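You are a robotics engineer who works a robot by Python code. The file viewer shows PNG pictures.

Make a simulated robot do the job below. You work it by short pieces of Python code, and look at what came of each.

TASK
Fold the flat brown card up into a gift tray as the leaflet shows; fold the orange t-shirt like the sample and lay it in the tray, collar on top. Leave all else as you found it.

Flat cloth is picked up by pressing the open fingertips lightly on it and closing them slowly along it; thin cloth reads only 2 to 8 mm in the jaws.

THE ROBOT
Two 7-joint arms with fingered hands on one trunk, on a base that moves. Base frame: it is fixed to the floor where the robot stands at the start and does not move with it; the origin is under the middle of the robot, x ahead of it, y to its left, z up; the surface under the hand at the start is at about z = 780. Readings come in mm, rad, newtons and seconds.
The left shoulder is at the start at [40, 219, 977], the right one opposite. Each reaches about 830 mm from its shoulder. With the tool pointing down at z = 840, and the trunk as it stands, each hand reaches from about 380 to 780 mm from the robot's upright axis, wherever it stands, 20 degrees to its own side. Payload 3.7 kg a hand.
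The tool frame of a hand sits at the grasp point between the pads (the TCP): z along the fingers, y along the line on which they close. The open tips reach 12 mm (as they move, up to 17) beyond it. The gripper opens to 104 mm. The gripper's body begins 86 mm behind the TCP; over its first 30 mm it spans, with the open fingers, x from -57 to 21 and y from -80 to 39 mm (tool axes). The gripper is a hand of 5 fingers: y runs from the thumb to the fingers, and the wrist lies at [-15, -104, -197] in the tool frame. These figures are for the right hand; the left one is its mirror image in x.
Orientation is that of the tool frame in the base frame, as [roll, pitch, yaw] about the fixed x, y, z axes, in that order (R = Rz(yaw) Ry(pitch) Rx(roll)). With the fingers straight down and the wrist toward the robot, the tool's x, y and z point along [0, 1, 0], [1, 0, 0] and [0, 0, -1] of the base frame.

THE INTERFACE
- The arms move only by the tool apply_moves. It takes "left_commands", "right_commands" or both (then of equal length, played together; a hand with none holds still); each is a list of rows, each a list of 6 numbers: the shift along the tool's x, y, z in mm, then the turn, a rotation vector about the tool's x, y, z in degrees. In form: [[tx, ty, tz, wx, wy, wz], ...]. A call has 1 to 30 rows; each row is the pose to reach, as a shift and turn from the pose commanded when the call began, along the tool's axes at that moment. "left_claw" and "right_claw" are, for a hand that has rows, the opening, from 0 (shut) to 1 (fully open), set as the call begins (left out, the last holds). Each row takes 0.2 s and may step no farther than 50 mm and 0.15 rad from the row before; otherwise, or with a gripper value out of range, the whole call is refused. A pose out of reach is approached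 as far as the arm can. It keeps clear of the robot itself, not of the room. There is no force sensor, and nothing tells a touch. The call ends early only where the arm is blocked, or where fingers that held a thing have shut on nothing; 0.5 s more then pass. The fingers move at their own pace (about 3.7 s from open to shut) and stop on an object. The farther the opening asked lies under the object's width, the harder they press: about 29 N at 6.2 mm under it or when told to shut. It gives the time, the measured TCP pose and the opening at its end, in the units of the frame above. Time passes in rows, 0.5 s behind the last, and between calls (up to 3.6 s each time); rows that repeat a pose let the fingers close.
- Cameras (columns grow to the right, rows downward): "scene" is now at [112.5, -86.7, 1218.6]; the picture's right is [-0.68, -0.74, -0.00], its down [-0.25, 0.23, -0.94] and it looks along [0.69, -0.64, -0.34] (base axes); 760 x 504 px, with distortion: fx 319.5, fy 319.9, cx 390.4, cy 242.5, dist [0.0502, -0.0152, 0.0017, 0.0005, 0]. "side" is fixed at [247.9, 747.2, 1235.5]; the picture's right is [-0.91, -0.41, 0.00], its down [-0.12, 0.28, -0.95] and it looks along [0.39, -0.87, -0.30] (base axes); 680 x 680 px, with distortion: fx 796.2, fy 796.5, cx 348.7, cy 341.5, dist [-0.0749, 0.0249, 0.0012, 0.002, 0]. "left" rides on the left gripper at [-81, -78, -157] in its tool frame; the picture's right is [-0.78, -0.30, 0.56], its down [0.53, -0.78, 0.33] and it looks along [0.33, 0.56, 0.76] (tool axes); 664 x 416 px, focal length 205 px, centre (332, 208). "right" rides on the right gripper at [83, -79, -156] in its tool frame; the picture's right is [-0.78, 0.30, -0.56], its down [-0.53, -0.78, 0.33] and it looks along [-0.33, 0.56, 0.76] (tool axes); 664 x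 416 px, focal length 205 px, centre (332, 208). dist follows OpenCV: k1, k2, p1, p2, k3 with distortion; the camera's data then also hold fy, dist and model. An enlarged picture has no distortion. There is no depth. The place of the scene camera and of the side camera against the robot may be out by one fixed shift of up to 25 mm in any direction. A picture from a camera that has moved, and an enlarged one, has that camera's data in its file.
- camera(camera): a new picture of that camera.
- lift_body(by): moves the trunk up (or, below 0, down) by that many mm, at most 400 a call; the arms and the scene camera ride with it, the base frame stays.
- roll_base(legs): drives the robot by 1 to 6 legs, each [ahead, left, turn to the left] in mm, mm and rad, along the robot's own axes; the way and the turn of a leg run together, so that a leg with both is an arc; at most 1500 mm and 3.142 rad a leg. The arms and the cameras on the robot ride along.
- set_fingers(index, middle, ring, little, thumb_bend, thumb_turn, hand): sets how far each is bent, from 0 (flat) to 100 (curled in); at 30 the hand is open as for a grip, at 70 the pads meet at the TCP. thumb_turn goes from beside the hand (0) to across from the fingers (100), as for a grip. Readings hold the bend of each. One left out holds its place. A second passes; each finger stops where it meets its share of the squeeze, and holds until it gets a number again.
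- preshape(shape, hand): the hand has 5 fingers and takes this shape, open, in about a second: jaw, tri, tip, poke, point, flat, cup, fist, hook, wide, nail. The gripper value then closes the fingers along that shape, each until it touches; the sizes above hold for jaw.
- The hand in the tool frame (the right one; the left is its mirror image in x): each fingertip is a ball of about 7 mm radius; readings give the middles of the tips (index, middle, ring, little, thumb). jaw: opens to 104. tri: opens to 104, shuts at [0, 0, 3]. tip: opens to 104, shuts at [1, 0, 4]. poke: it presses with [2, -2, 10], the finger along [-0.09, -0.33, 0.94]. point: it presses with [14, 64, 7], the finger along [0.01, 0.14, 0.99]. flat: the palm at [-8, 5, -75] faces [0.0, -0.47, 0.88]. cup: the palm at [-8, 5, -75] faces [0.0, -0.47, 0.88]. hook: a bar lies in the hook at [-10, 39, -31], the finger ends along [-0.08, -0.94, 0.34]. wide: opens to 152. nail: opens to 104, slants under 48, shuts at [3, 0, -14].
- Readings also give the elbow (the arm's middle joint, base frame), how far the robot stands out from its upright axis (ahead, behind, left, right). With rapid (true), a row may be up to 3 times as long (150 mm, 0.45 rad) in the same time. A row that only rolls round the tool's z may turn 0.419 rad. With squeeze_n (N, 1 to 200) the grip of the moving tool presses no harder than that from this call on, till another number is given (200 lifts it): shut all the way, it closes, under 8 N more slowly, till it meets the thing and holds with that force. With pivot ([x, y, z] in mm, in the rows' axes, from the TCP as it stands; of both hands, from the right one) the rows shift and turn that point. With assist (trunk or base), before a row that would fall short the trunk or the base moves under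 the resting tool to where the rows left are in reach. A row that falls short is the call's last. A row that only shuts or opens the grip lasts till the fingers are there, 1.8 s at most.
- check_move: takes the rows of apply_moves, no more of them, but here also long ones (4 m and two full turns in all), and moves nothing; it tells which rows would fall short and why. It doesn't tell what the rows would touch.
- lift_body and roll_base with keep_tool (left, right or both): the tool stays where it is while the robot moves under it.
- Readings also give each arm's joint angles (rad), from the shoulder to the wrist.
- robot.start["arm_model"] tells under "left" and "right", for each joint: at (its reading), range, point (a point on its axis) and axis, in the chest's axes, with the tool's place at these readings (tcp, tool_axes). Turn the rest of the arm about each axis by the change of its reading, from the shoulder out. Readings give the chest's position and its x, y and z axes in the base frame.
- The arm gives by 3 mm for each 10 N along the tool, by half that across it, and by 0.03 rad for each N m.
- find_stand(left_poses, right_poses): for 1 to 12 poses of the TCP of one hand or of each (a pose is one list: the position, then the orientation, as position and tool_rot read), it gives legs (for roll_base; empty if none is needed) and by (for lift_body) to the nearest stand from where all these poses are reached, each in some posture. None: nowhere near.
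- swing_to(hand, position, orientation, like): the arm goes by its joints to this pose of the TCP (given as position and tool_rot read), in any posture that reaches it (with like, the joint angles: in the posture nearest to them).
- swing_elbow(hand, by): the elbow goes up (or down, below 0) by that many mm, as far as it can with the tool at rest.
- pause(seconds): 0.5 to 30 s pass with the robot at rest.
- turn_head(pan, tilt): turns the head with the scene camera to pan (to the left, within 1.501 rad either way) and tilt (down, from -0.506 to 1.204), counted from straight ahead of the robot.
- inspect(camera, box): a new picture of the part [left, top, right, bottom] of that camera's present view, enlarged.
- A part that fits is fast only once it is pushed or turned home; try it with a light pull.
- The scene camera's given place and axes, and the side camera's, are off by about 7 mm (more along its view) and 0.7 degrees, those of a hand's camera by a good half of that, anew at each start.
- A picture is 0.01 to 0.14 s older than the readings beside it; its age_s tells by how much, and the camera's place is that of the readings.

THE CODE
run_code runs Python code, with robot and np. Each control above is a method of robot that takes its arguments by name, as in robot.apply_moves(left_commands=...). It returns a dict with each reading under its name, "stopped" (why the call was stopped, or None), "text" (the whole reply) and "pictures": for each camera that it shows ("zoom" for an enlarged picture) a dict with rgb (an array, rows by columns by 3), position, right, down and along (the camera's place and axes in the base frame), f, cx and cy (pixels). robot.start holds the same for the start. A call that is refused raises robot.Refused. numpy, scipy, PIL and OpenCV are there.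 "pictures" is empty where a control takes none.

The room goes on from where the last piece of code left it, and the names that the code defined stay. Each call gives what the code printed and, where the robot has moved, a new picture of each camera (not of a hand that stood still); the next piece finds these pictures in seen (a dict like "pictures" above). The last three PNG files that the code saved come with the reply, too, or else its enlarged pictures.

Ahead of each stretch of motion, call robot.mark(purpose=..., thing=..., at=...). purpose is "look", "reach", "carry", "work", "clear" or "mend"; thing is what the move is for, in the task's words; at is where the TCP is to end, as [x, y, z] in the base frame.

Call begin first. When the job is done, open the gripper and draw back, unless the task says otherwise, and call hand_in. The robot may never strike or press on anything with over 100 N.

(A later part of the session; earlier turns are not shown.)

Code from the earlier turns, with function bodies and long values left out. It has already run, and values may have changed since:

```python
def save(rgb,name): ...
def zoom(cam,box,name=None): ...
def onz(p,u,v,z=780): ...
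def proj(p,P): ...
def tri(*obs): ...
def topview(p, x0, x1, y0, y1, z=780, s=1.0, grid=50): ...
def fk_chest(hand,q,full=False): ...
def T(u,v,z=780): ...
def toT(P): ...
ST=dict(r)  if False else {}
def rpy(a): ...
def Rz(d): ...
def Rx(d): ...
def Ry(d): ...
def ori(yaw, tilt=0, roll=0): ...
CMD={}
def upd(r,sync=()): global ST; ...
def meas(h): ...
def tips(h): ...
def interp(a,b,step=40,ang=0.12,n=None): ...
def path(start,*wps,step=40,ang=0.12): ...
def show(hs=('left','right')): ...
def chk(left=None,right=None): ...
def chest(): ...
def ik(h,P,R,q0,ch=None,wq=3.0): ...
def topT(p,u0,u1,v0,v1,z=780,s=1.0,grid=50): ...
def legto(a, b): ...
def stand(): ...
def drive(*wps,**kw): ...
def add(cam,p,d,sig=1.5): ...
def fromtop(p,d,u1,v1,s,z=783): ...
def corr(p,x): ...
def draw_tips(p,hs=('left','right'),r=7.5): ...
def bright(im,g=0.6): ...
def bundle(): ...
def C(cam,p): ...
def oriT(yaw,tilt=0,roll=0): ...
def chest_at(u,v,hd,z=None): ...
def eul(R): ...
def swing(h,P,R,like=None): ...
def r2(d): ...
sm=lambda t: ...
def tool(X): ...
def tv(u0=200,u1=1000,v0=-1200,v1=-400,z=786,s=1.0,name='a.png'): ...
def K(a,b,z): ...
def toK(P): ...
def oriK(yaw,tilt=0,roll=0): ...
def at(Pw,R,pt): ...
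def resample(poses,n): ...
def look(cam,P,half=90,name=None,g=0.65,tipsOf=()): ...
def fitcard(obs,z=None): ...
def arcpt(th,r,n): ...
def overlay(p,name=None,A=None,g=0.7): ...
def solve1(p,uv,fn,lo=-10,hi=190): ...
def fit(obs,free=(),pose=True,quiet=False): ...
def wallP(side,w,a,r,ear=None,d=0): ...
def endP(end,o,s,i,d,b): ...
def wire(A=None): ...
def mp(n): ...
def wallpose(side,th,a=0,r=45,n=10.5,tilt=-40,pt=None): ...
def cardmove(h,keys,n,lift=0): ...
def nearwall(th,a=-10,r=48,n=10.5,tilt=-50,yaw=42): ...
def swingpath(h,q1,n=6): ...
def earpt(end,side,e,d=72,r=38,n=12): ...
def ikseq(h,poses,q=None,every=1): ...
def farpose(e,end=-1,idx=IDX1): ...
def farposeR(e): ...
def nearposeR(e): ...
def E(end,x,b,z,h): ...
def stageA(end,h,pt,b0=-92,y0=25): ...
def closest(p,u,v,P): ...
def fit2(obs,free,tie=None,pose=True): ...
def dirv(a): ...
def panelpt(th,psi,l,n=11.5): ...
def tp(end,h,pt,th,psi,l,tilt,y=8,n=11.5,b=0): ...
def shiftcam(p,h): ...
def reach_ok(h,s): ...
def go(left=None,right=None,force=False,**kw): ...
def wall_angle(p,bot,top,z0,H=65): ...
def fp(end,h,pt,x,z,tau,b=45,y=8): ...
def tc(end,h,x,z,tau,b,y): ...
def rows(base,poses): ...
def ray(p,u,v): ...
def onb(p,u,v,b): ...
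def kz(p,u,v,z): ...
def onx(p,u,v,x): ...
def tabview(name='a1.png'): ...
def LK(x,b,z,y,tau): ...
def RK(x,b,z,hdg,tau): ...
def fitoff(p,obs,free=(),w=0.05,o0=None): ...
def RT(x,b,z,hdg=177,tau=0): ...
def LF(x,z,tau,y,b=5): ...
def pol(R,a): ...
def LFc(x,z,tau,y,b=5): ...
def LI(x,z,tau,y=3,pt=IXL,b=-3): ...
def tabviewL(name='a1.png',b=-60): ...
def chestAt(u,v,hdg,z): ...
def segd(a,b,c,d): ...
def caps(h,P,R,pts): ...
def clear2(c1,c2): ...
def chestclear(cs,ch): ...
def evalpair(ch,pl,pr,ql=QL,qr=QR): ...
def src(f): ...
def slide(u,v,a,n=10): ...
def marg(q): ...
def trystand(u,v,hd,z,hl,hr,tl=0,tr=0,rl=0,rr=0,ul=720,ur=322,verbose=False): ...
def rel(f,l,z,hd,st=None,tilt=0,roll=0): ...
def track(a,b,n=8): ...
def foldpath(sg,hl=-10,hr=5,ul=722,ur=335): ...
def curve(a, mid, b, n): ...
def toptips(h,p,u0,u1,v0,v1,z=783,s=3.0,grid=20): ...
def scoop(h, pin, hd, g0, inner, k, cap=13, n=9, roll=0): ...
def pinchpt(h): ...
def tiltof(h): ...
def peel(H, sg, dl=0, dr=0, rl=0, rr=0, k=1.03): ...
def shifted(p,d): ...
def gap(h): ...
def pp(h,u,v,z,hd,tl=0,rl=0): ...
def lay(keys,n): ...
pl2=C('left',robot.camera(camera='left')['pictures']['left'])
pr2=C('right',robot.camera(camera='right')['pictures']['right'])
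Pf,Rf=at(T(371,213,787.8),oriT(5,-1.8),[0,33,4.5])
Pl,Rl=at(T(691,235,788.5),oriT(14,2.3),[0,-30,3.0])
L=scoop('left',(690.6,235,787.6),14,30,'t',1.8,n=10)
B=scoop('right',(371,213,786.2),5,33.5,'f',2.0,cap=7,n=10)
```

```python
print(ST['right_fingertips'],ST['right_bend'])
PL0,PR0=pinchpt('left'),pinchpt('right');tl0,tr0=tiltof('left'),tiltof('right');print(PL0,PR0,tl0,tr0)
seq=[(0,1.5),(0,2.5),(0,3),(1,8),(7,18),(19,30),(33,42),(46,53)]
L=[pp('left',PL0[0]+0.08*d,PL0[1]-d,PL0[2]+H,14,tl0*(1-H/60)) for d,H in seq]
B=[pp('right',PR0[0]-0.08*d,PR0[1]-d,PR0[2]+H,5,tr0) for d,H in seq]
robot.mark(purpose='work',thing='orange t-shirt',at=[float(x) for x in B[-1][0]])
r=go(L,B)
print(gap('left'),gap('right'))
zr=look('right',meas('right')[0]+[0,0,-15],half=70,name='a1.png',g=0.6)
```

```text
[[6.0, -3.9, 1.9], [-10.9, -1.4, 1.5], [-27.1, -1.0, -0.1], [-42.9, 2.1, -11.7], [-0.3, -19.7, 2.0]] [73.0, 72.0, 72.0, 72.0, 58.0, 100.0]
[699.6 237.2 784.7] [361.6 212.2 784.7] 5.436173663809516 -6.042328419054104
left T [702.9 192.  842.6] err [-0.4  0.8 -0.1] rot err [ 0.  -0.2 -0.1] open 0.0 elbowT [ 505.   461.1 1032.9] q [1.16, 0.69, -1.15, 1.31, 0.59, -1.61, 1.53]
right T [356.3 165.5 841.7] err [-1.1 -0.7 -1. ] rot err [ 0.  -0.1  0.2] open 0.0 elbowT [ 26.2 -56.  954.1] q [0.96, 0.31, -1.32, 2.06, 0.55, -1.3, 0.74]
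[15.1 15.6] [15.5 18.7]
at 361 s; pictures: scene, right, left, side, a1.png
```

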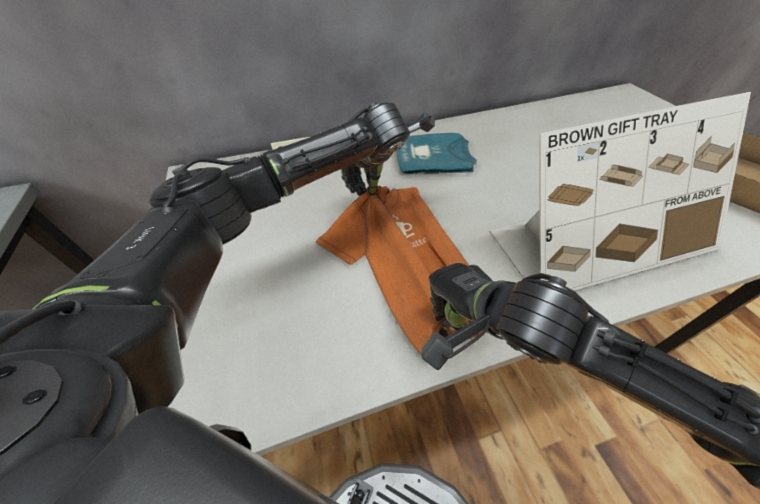

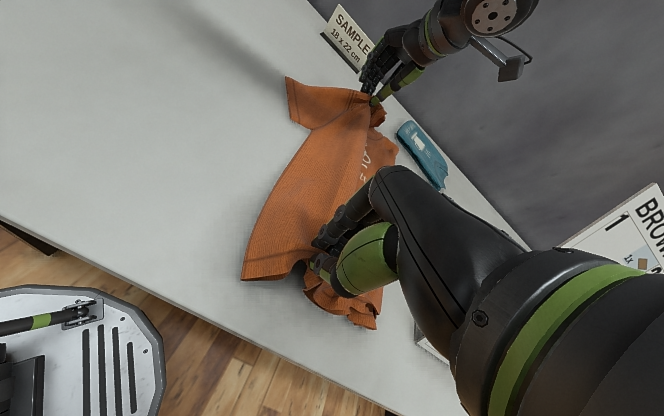

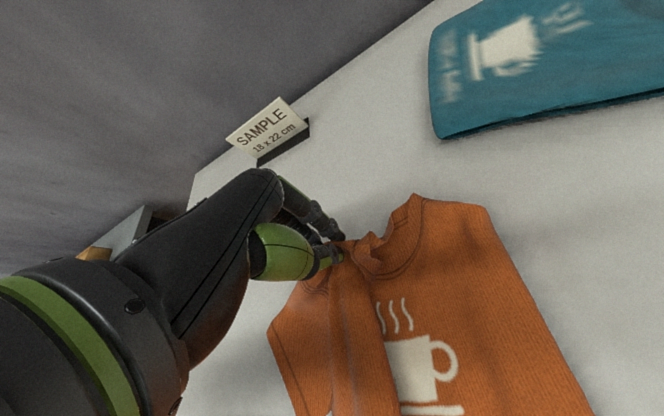

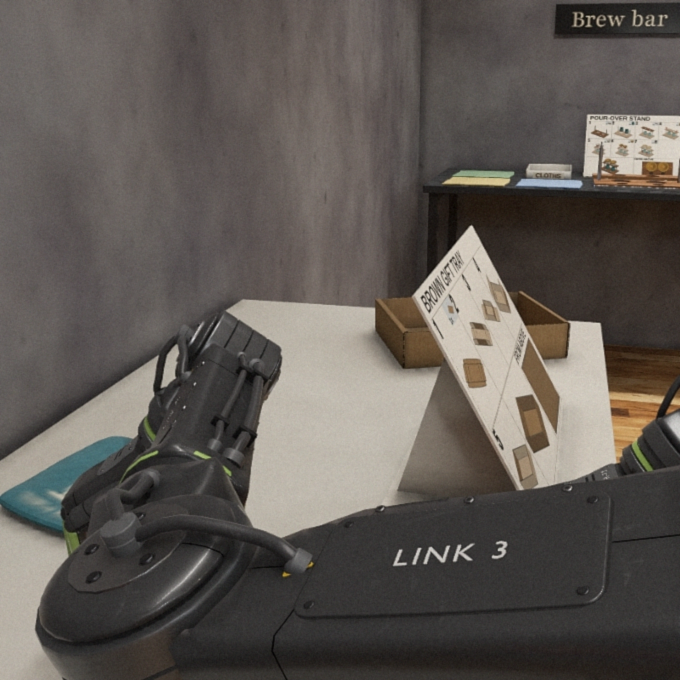

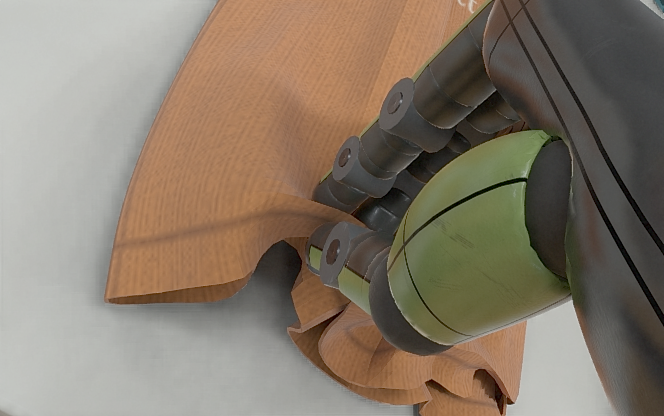

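```python
n=10
L=interp(CMD['left'],pp('left',705,76,974,8,0,-12),n=n);B=interp(CMD['right'],pp('right',357,56,975,5,-5,-20),n=n)
L=[L[0]]+L[1:]+[L[-1]];B=B+[B[-1]]
print(robot.check_move(left_commands=rows(CMD['left'],L),right_commands=rows(CMD['right'],B))['text'][:100])
o=evalpair(chest(),L[-1],B[-1],np.array(ST['left_joint angles']),np.array(ST['right_joint angles']));print(o)
if o['arm']>15 and o['el']<1 and o['er']<1:
    robot.mark(purpose='work',thing='orange t-shirt',at=[float(x) for x in B[-1][0]])
    r=go(L[:-1],B[:-1],force=True)
    print(gap('left'),gap('right'))
    zr=look('right',T(560,80,860),half=170,name='a1.png',g=0.65)
    zs=look('scene',T(560,80,860),half=190,name='a2.png',g=0.7)
    zl=look('left',T(650,50,830),half=130,name='a3.png',g=0.65)
```

```text
every row is in reach
left fingertips at the last pose, as now bent (base frame): [[691.0, 187.0, 97
{'el': 0.004259479433476012, 'er': 0.003265221242661267, 'arm': np.float64(177.84144775665953), 'chest': np.float64(153.85332262602617), 'ql': array([ 1.4,  0.5, -1.1,  1.1,  0.6, -1.6,  1.4]), 'qr': array([ 1.3,  0.4, -1.2,  2.1,  0.8, -1.6,  0.6])}
left T [704.9  78.1 978.9] err [0.  1.1 0. ] rot err [ 0.  -0.3 -0.2] open 0.0 elbowT [ 501.2  388.6 1089.9] q [1.4, 0.49, -1.07, 1.12, 0.62, -1.58, 1.43]
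right T [355.3  56.6 979. ] err [-1.1 -1.  -0.7] rot err [-0.1  0.1 -0.1] open 0.0 elbowT [  38.   -99.7 1058.1] q [1.31, 0.38, -1.19, 2.1, 0.76, -1.56, 0.56]
[15.1 15.6] [15.4 18.8]
at 368 s; pictures: scene, right, left, side, a1.png, a2.png, a3.png
```

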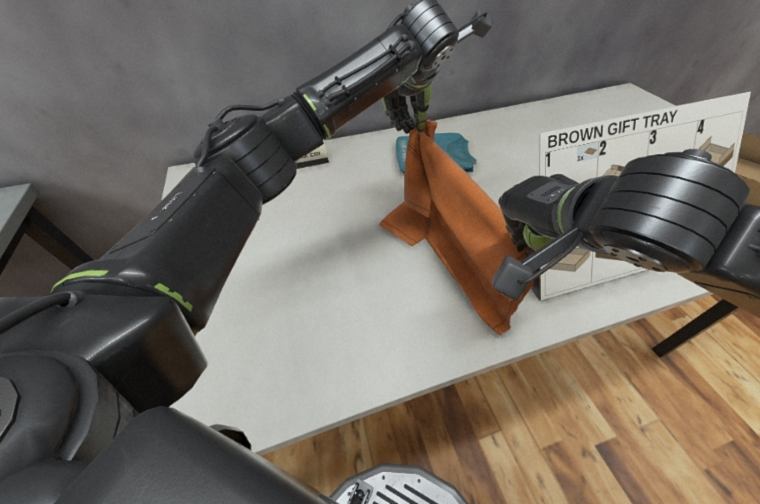

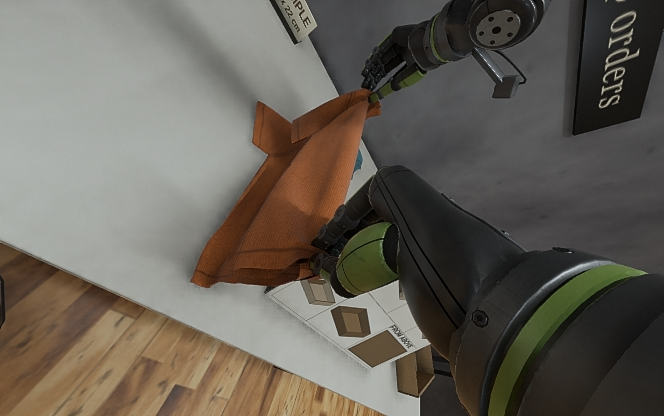

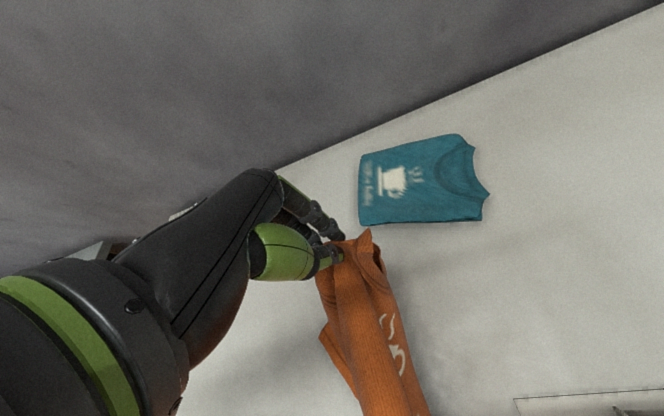

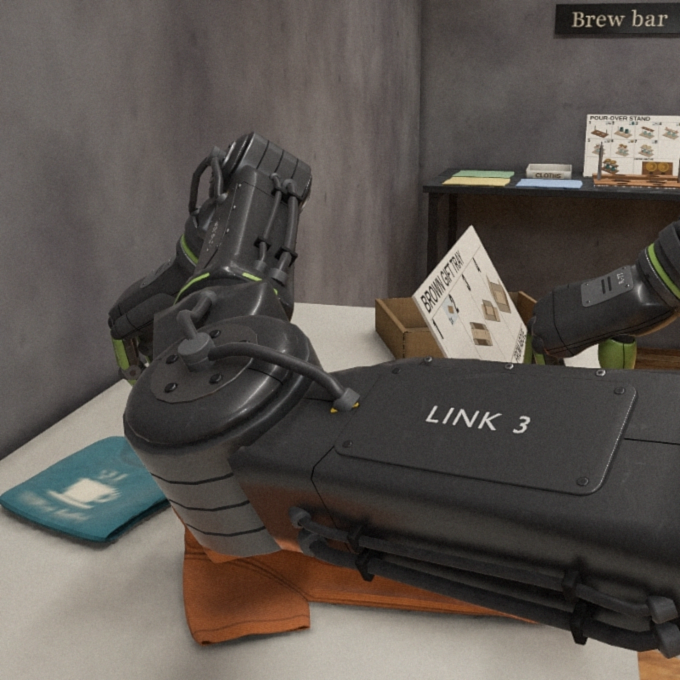

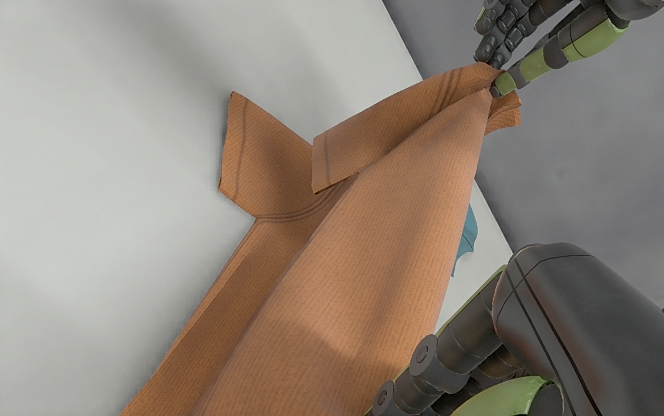

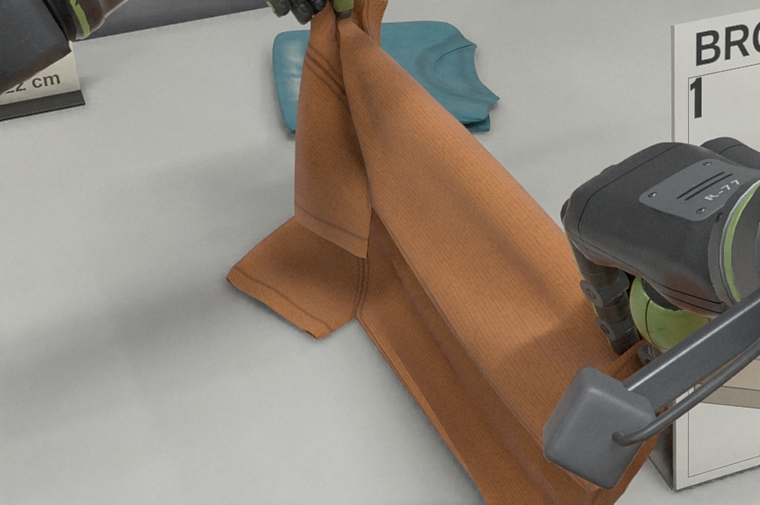

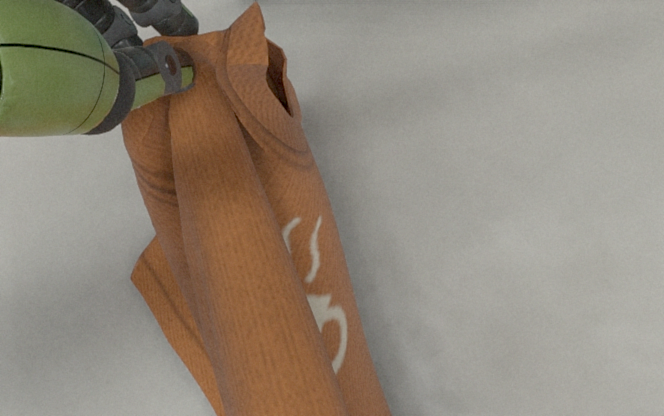

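```python
zq=shifted(zs,T(2,5,2))
for n,a,b in[('sleeve upper',(313,140),(295,218)),('sleeve lower',(314,192),(367,258)),('1st sleeve upper',(232,92),(226,279)),('1st sleeve lower',(219,188),(319,338)),('1st armpit',(256,218),(357,318))]:
    X,e=tri((zr,*a),(zq,*b));print(n,toT(X),e)
zr2=look('right',T(350,90,900),half=120,name='a1.png',g=0.6)
zs2=look('scene',T(350,90,880),half=130,name='a2.png',g=0.6)
```

```text
sleeve upper [690.4 107.7 792. ] [2.2, 2.2]
sleeve lower [577.6  92.1 842.5] [1.6, 1.6]
1st sleeve upper [656.8 181.8 772.6] [2.0, 2.0]
1st sleeve lower [563.2 133.4 778.4] [2.9, 2.9]
1st armpit [575.6  95.6 775.9] [2.7, 2.7]
at 368 s; pictures: a1.png, a2.png
```

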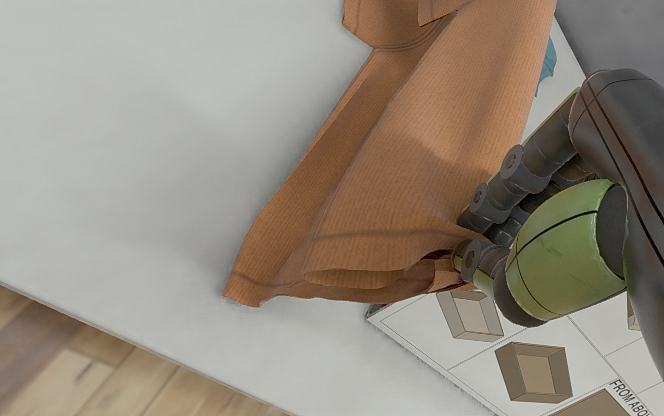

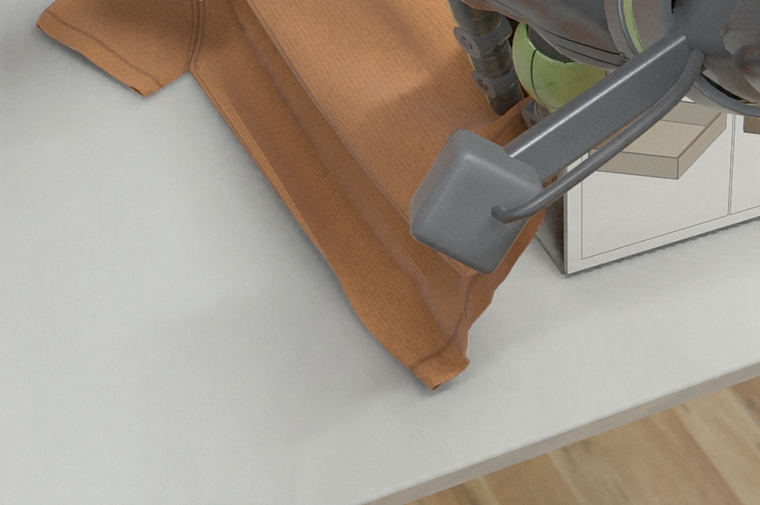

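```python
o,d=ray(zr2,303,275);o_=toT(o);d_=toT(d);print('hem corner if u=335:',o_+d_*(335-o_[0])/d_[0])
#      v    H   rollL rollR
k1=[(66,190,-12,-20),(50,185,-13,-22),(35,173,-14,-24)]
k2=[(35,173,-14,-24),(52,158,-16,-27),(84,132,-20,-31),(120,97,-26,-37),(143,74,-30,-42)]
W=np.vstack([lay(k1,4),lay(k2,11)])
L=[pp('left',705,w[0]+11,784+w[1],8,0,w[2]) for w in W];B=[pp('right',357,w[0]-11,785+w[1],5,-5,w[3]) for w in W]
k3=[(143,74,-30,-42),(178,47,-32,-42),(205,28,-30,-38)]
W3=lay(k3,6);L3=[pp('left',705,w[0]+11,784+w[1],8,0,w[2]) for w in W3];B3=[pp('right',357,w[0]-11,785+w[1],5,-5,w[3]) for w in W3]
print(robot.check_move(left_commands=rows(CMD['left'],L+L3),right_commands=rows(CMD['right'],B+B3))['text'][:300])
ql,qr=np.array(ST['left_joint angles']),np.array(ST['right_joint angles'])
for l,b in list(zip(L+L3,B+B3))[3::3]+[(L3[-1],B3[-1])]:
    o=evalpair(chest(),l,b,ql,qr);ql,qr=o['ql'],o['qr'];print(round(o['el'],1),round(o['er'],1),round(o['arm']),round(o['chest']),np.round(ql,2).tolist(),np.round(qr,2).tolist())
```

```text
hem corner if u=335: [335.   51.3 831.9]
every row is in reach
left fingertips at the last pose, as now bent (base frame): [[667.0, 325.0, 815.0], [657.0, 342.0, 806.0], [651.0, 356.0, 801.0], [646.0, 374.0, 804.0], [652.0, 328.0, 812.0]]
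right fingertips at the last pose, as now bent (base frame): [[316.0, 256.0, 811.0], [319.0, 242.0, 82
0.0 0.0 178 170 [1.39, 0.4, -1.09, 1.0, 0.59, -1.49, 1.45] [1.29, 0.44, -1.23, 2.08, 0.69, -1.5, 0.5]
0.0 0.0 180 148 [1.31, 0.52, -1.07, 1.18, 0.59, -1.47, 1.52] [1.26, 0.37, -1.32, 2.12, 0.55, -1.57, 0.57]
0.0 0.0 181 116 [1.16, 0.69, -1.03, 1.39, 0.58, -1.38, 1.62] [1.22, 0.25, -1.46, 2.12, 0.37, -1.68, 0.65]
0.0 0.0 180 84 [1.02, 0.83, -1.0, 1.53, 0.55, -1.23, 1.73] [1.17, 0.11, -1.62, 2.07, 0.2, -1.77, 0.71]
0.0 0.0 166 64 [0.93, 0.9, -0.99, 1.59, 0.52, -1.13, 1.79] [1.14, 0.04, -1.7, 2.02, 0.12, -1.82, 0.74]
0.0 0.0 151 40 [0.83, 1.01, -0.99, 1.64, 0.5, -1.01, 1.85] [1.07, -0.06, -1.76, 1.94, 0.07, -1.84, 0.79]
0.0 0.0 148 34 [0.8, 1.04, -1.0, 1.65, 0.5, -1.0, 1.84] [1.04, -0.08, -1.76, 1.92, 0.07, -1.81, 0.82]
at 368 s; pictures: scene, side
```

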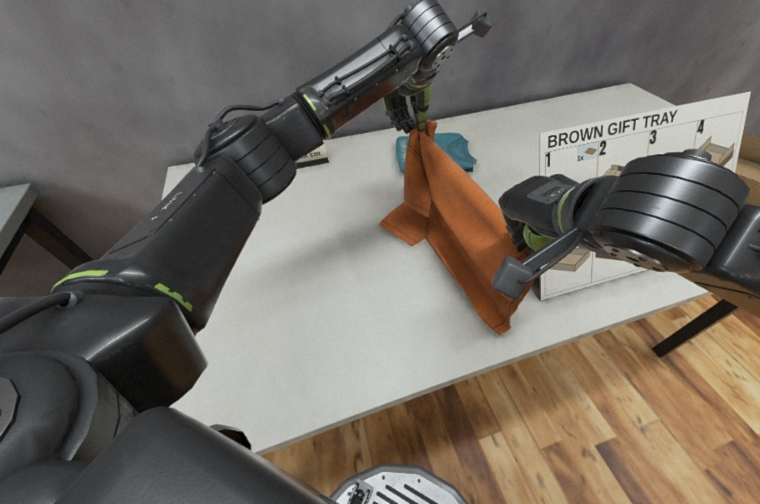

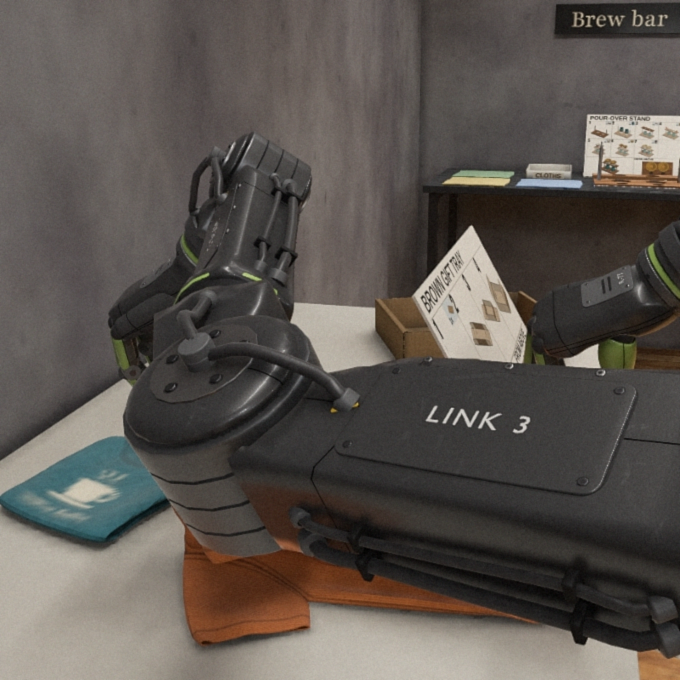

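```python
robot.mark(purpose='work',thing='orange t-shirt',at=[float(x) for x in B3[-1][0]])
r=go(L,B,force=True)
print(gap('left'),gap('right'))
zr=look('right',T(520,140,820),half=200,name='a1.png',g=0.65)
zs=look('scene',T(540,130,820),half=200,name='a2.png',g=0.7)
zl=look('left',T(620,70,800),half=150,name='a3.png',g=0.65)
```

```text
left T [704.2 157.5 862.6] err [-0.5  1.1  0.3] rot err [ 0.  -0.2 -0. ] open 0.0 elbowT [ 496.   534.5 1014.1] q [0.96, 0.89, -1.0, 1.58, 0.53, -1.15, 1.78]
right T [355.7 135.1 862.1] err [-0.7 -0.2 -0.6] rot err [-0.1 -0.1 -0.2] open 0.0 elbowT [107.4 -24.2 998.1] q [1.16, 0.05, -1.68, 2.04, 0.14, -1.82, 0.74]
[15.1 15.6] [15.4 18.8]
at 372 s; pictures: scene, right, left, side, a1.png, a2.png, a3.png
```

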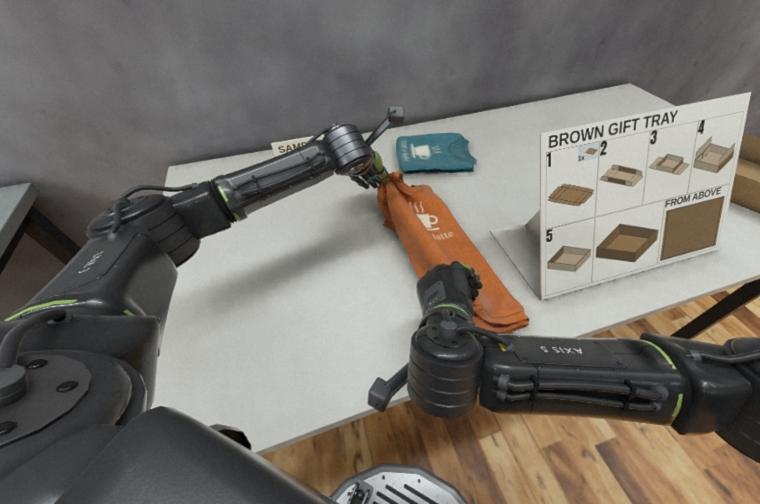

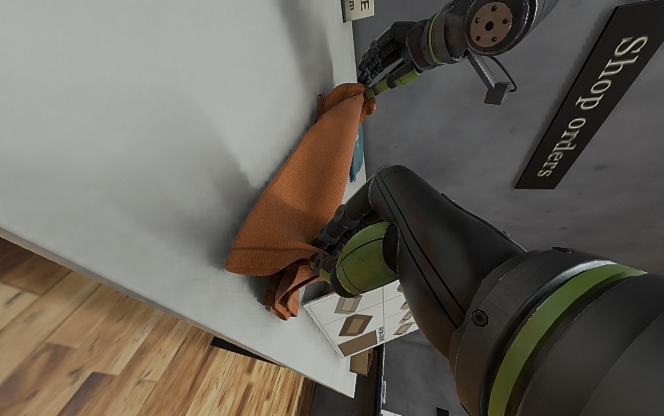

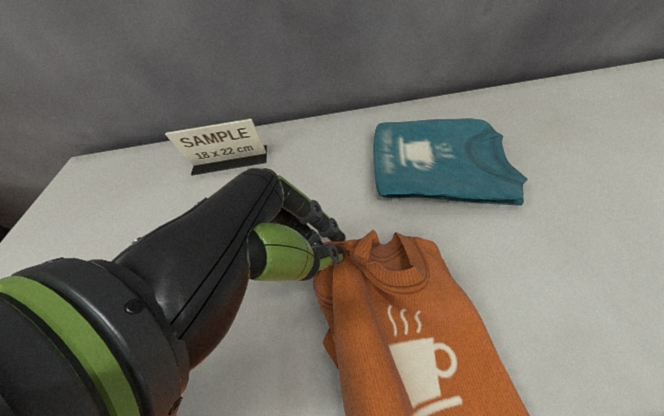

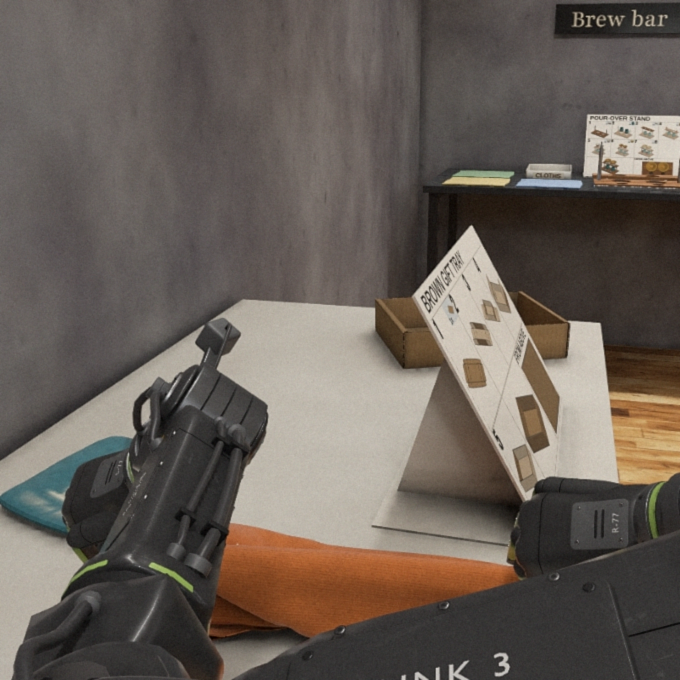

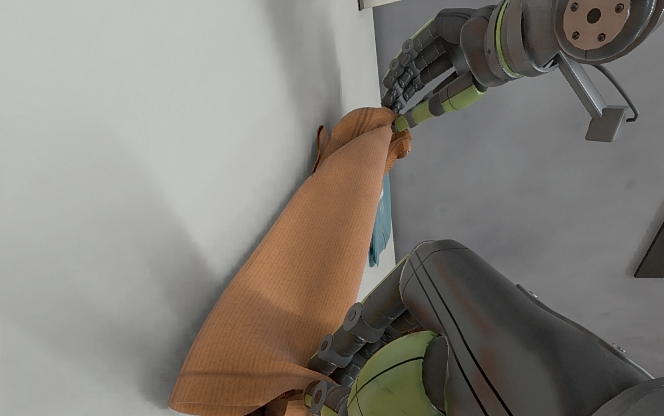

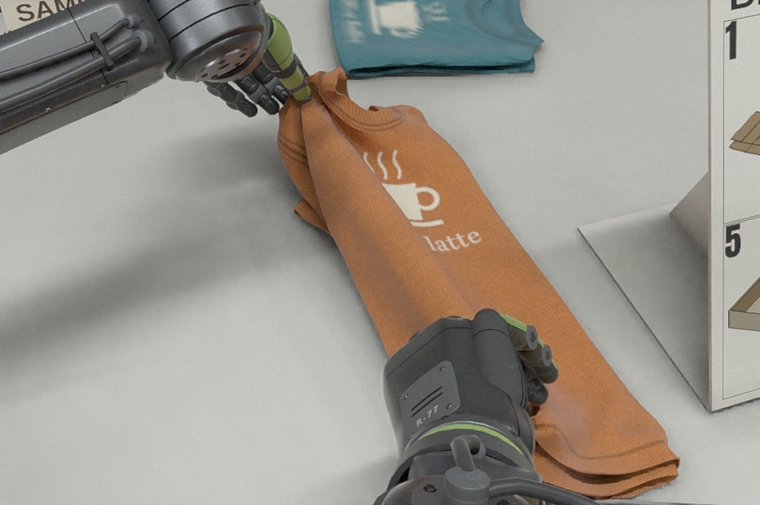

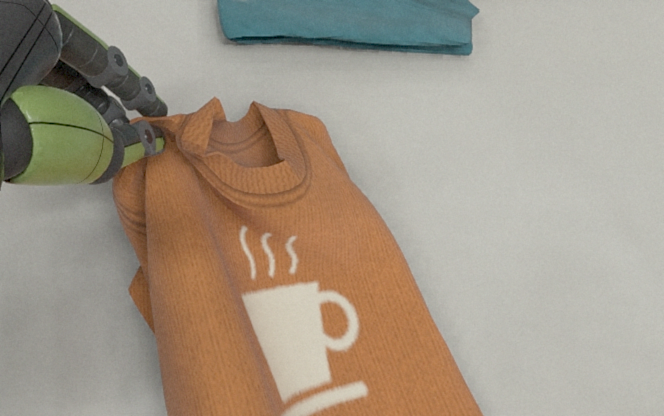

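```python
pr2=C('right',robot.camera(camera='right')['pictures']['right'])
print(toT(pr2['position']),pinchpt('right'))
for z_ in(784,795,805): print(z_,toT(onz(pr2,225,268,z_)),toT(onz(pr2,250,205,z_)),toT(onz(pr2,285,160,z_)))
zr=look('right',T(340,130,815),half=80,name='a1.png',g=0.55)
save(topT(zs,250,820,-60,300,792,1.4),'a2.png')
```

```text
[260.2 291.6 920.3] [357. 132. 859.]
784 [313.8 148.8 784. ] [373. 165. 784.] [457.9 158.9 784. ]
795 [309.5 160.4 795. ] [363.9 175.2 795. ] [442.  169.6 795. ]
805 [305.6 170.8 805. ] [355.6 184.5 805. ] [427.5 179.4 805. ]
at 372 s; pictures: a1.png, a2.png
```

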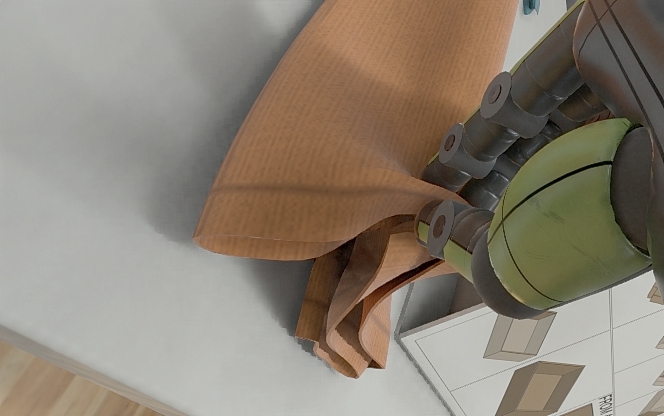

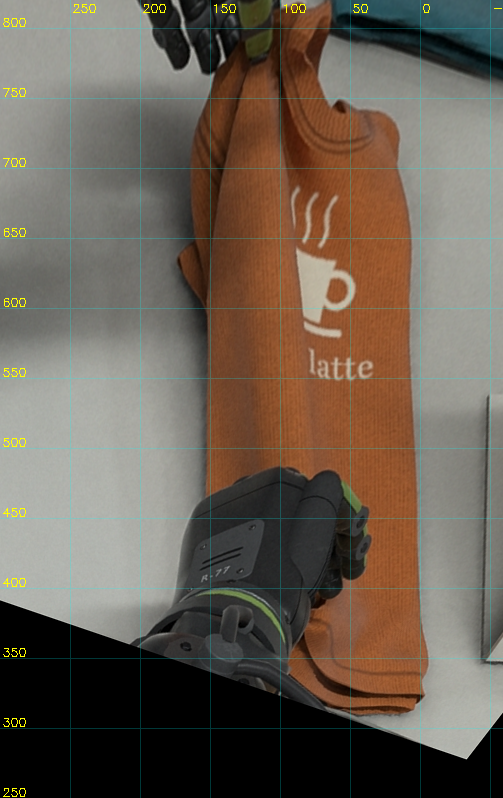

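```python
ka=[(143,74,-30,-42),(128,79,-30,-42),(114,76,-31,-43)]
kb=[(114,76,-31,-43),(120,64,-32,-43),(138,53,-32,-43),(165,39,-32,-42),(192,28,-30,-38)]
W=np.vstack([lay(ka,4),lay(kb,10)])
L=[pp('left',705,w[0]+11,784+w[1],8,0,w[2]) for w in W];B=[pp('right',357,w[0]-11,785+w[1],5,-5,w[3]) for w in W]
print(robot.check_move(left_commands=rows(CMD['left'],L),right_commands=rows(CMD['right'],B))['text'][:60])
robot.mark(purpose='work',thing='orange t-shirt',at=[float(x) for x in B[-1][0]])
r=go(L,B)
print(gap('left'),gap('right'))
zr=look('right',T(370,180,800),half=100,name='a1.png',g=0.6)
zs=look('scene',T(540,120,800),half=220,g=0.7);save(topT(zs,250,820,-60,300,796,1.4),'a2.png')
zl=look('left',T(650,120,800),half=150,name='a3.png',g=0.65)
```

```text
every row is in reach
left fingertips at the last pose, as n
left T [704.1 206.  815.6] err [-0.6  0.5 -0.7] rot err [-0.1 -0.1 -0.1] open 0.0 elbowT [ 483.9  577.1 1006.9] q [0.8, 1.0, -0.98, 1.62, 0.49, -1.02, 1.83]
right T [355.6 183.5 816. ] err [-0.8 -0.5 -0.9] rot err [ 0.   0.2 -0.1] open 0.0 elbowT [107.7  13.3 954. ] q [1.0, -0.03, -1.71, 1.94, 0.03, -1.79, 0.76]
[15.1 15.6] [15.4 18.8]
at 376 s; pictures: scene, right, left, side, a1.png, a2.png, a3.png
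```

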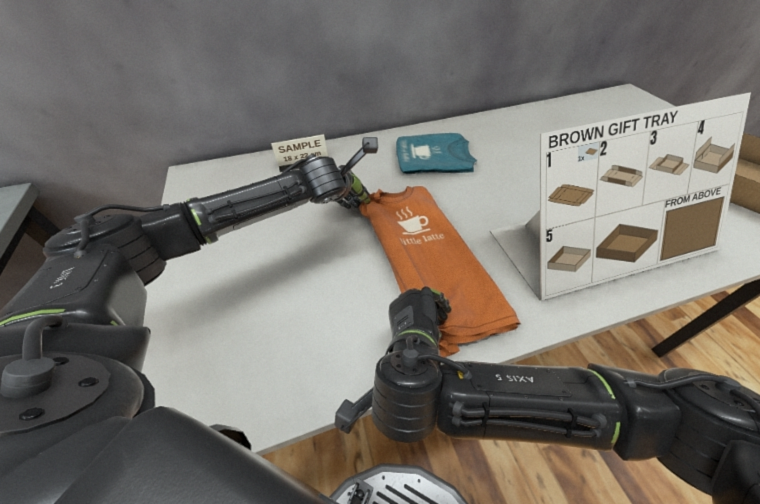

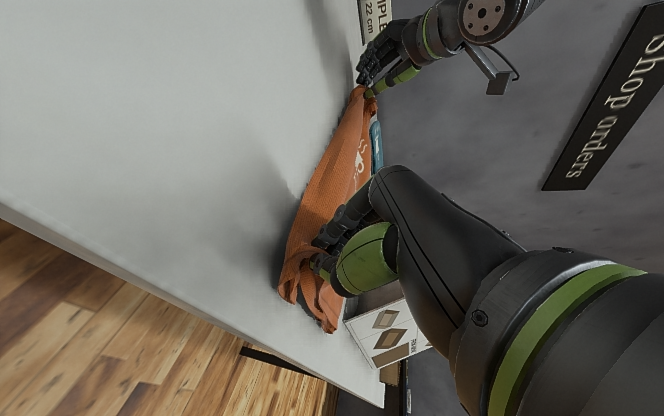

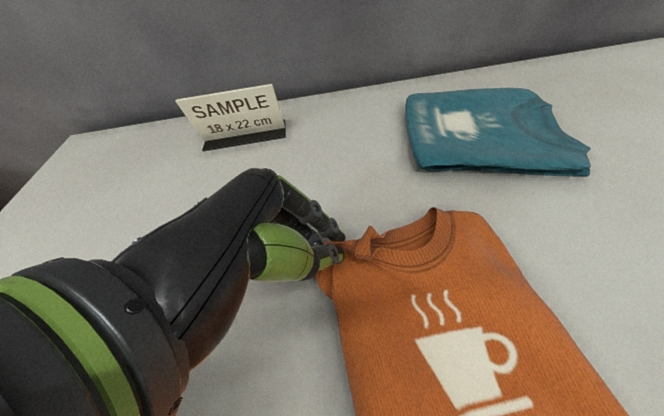

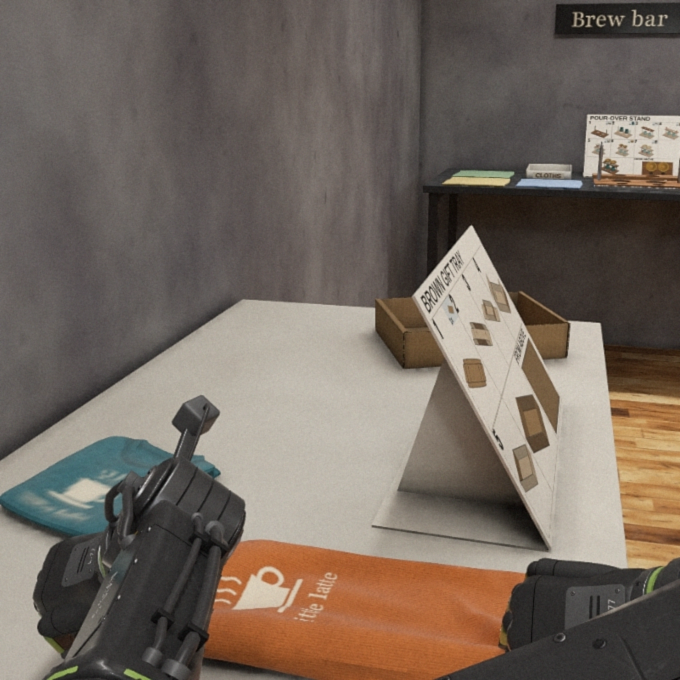

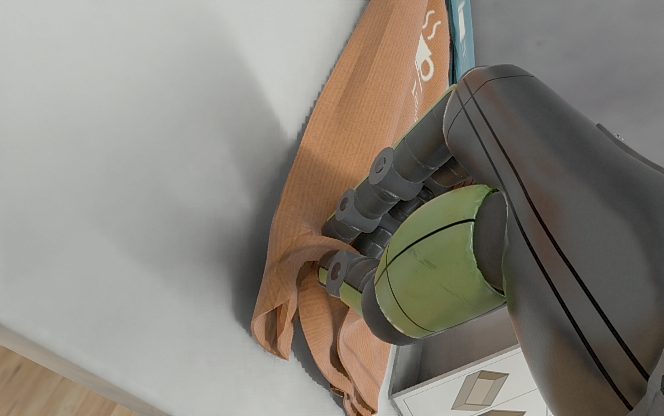

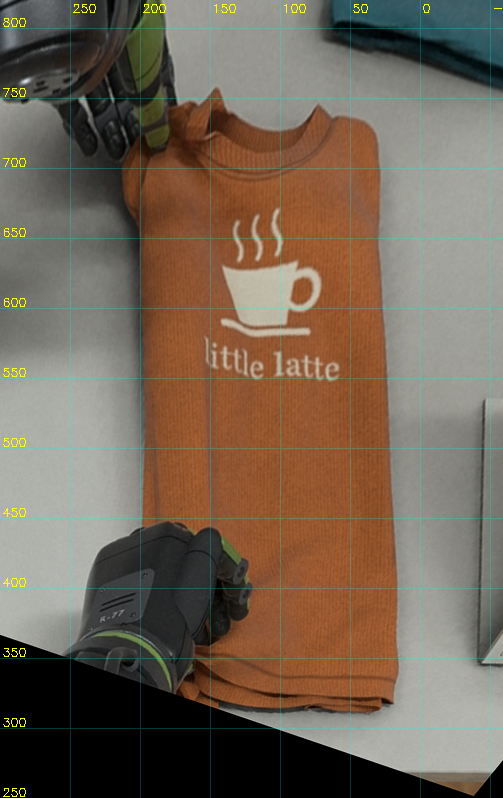

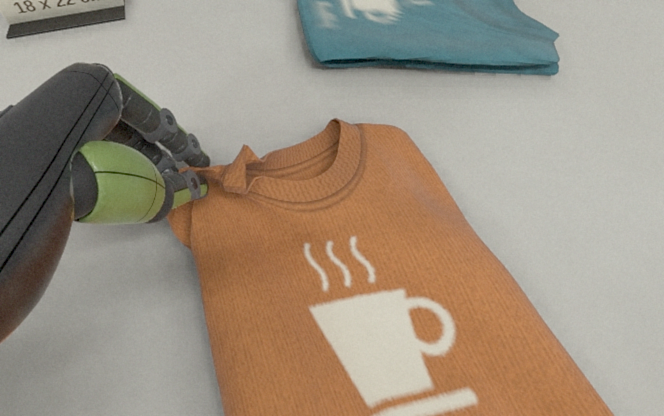

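```python
kc=[(192,28,-30,-38),(212,22,-25,-31),(232,16,-18,-22),(240,14,-15,-18)]
W=lay(kc,7)
L=[pp('left',706,w[0]+9,784+w[1],8,0,w[2]) for w in W];B=[pp('right',356,w[0]-8,785+w[1],5,-5,w[3]) for w in W]
print(robot.check_move(left_commands=rows(CMD['left'],L),right_commands=rows(CMD['right'],B))['text'][:60])
o=evalpair(chest(),L[-1],B[-1],np.array(ST['left_joint angles']),np.array(ST['right_joint angles']));print(o)
robot.mark(purpose='work',thing='orange t-shirt',at=[float(x) for x in B[-1][0]])
r=go(L,B)
zr=look('right',T(370,225,800),half=100,name='a1.png',g=0.6)
zs=look('scene',T(540,160,800),half=220,g=0.7);save(topT(zs,250,820,-60,340,796,1.4),'a2.png')
```

```text
every row is in reach
left fingertips at the last pose, as n
{'el': 0.0025611526115757537, 'er': 0.0019279110602344791, 'arm': np.float64(160.31513584682978), 'chest': np.float64(39.19249019509955), 'ql': array([ 0.9,  1. , -1. ,  1.6,  0.6, -1.2,  1.6]), 'qr': array([ 0.9,  0. , -1.6,  2. ,  0.2, -1.6,  0.8])}
left T [704.9 251.2 802.4] err [-0.9  0.9 -0.4] rot err [ 0.  -0.1 -0.2] open 0.0 elbowT [ 488.7  575.2 1017. ] q [0.87, 1.01, -1.03, 1.61, 0.57, -1.22, 1.65]
right T [354.5 233.2 803.3] err [-0.9 -0.3 -0.4] rot err [ 0.  -0.   0.1] open 0.0 elbowT [ 80.1  25.1 917. ] q [0.84, 0.01, -1.54, 1.97, 0.12, -1.62, 0.77]
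at 382 s; pictures: scene, right, left, side, a1.png, a2.png
```

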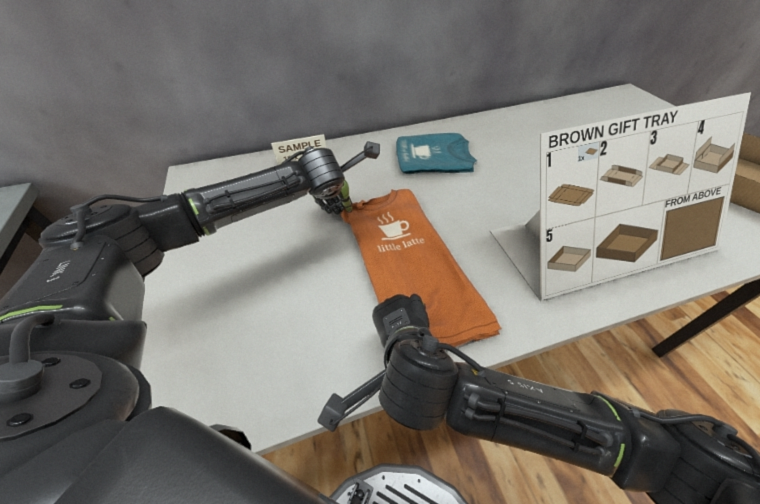

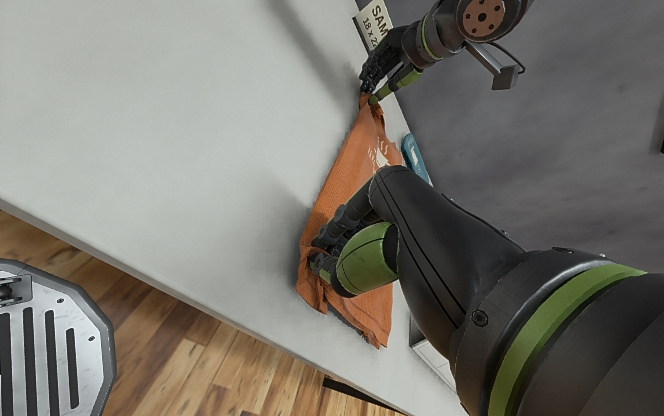

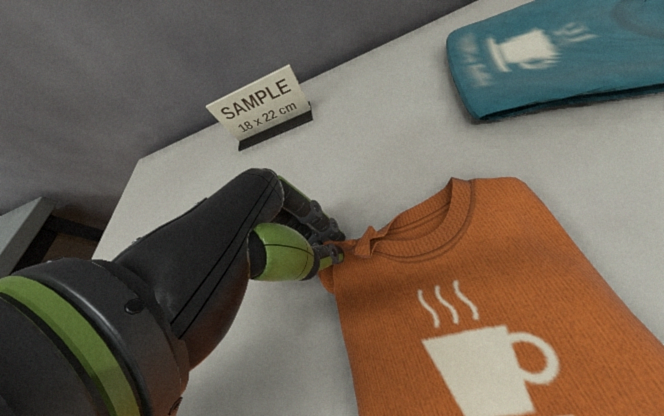

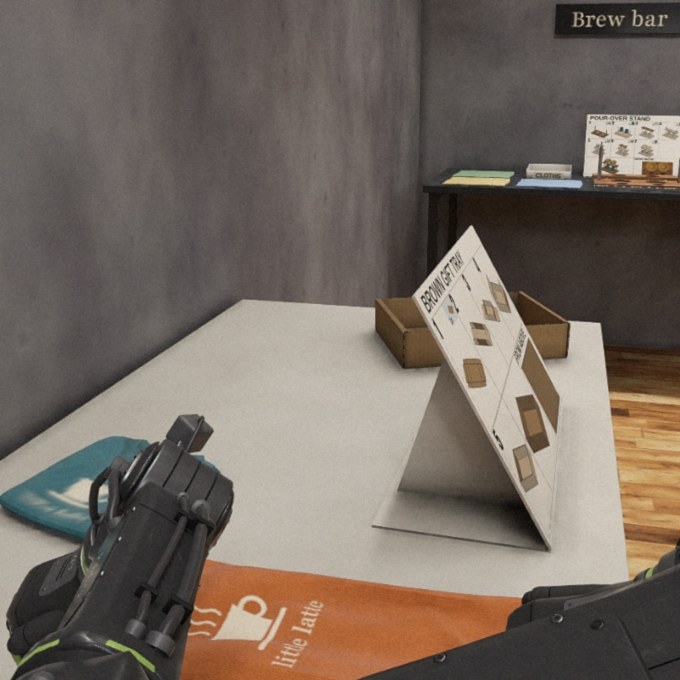

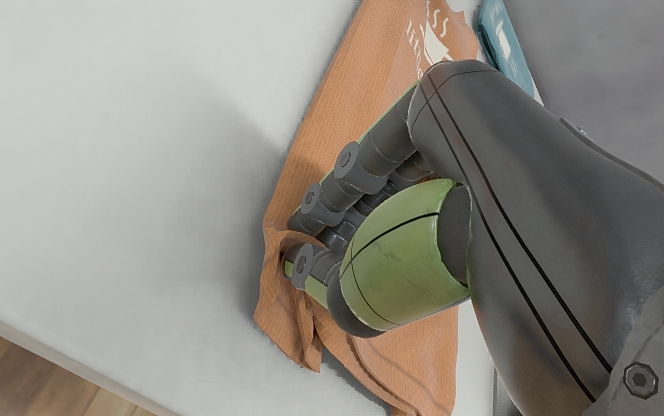

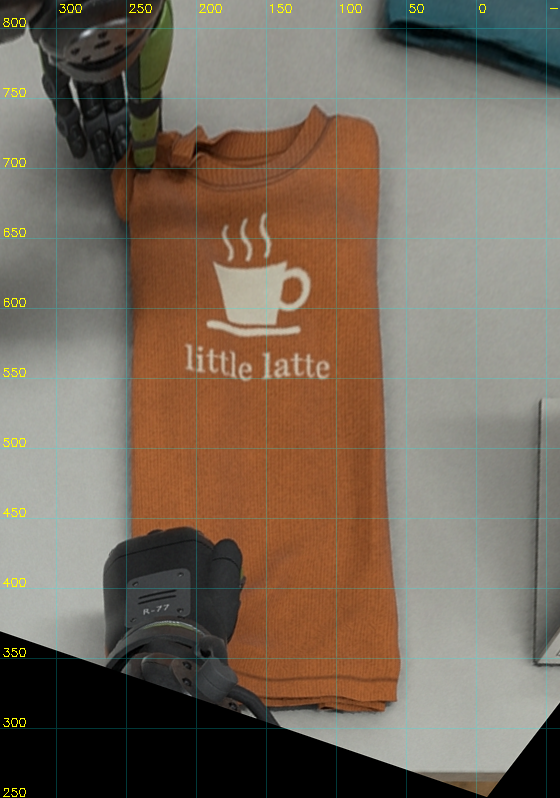

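```python
Pl,Rl=CMD['left'];Pr,Rr_=CMD['right']
L=[(Pl+T(2.8*i,0,dz),Rl) for i,dz in zip(range(1,7),(0,0,2,6,16,34))]
B=[(Pr+T(-2.8*i,0,dz),Rr_) for i,dz in zip(range(1,7),(0,0,2,6,16,34))]
el=rel(480,240,940,-8);er=rel(380,-120,940,16)
L+=curve(L[-1],T(700,240,930),el,11)
B+=curve(B[-1],T(325,200,930),er,11)
print(robot.check_move(left_commands=rows(CMD['left'],L),right_commands=rows(CMD['right'],B))['text'][:100])
SQ=(-15,152,2)
for s in track(stand(),SQ,4): print(np.round(s),np.round(toT(rel(480,240,940,-8,s)[0])),np.round(toT(rel(380,-120,940,16,s)[0])))
robot.mark(purpose='clear',thing='orange t-shirt',at=[float(x) for x in B[-1][0]])
r=go(L,B,lc=0.55,rc=0.55)
robot.mark(purpose='reach',thing='orange t-shirt',at=[float(x) for x in rel(380,-120,940,16,SQ)[0]])
r=drive(SQ)
r=upd(robot.turn_head(pan=0.0,tilt=0.85))
zs=look('scene',T(535,156,795),half=200,name='a1.png',g=0.75);save(topT(zs,250,820,-60,340,794,1.4),'a2.png')
```

```text
every row is in reach
left fingertips at the last pose, as now bent (base frame): [[492.0, 273.0, 93
[ 22. 360. -44.] [534. 197. 940.] [211.   9. 940.]
[ -3. 312. -33.] [531. 255. 940.] [252.   6. 940.]
[-18. 260. -21.] [517. 311. 940.] [294.  11. 940.]
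[-22. 206. -10.] [491. 363. 940.] [333.  24. 940.]
[-15. 152.   2.] [456. 409. 940.] [369.  45. 940.]
left T [533.3 197.6 940.2] err [-0.3  0.6  0.2] rot err [-0.2 -0.2 -0.2] open 56.7 elbowT [ 504.   575.6 1069.9] q [1.15, 1.07, -1.03, 2.09, 1.01, -1.35, 0.81]
right T [209.4   8.9 939.4] err [-1.2 -0.2 -0.6] rot err [0.1 0.1 0.1] open 55.6 elbowT [-104.3 -127.5 1035.1] q [1.1, 0.82, -1.02, 2.44, 0.9, -1.68, 1.1]
[[41.37, -213.47, 0.81]]
None [-18.7 150.8   1.6] [550.0, 360.0, 560.0, 510.0]
at 394 s; pictures: scene, right, left, side, a1.png, a2.png
```

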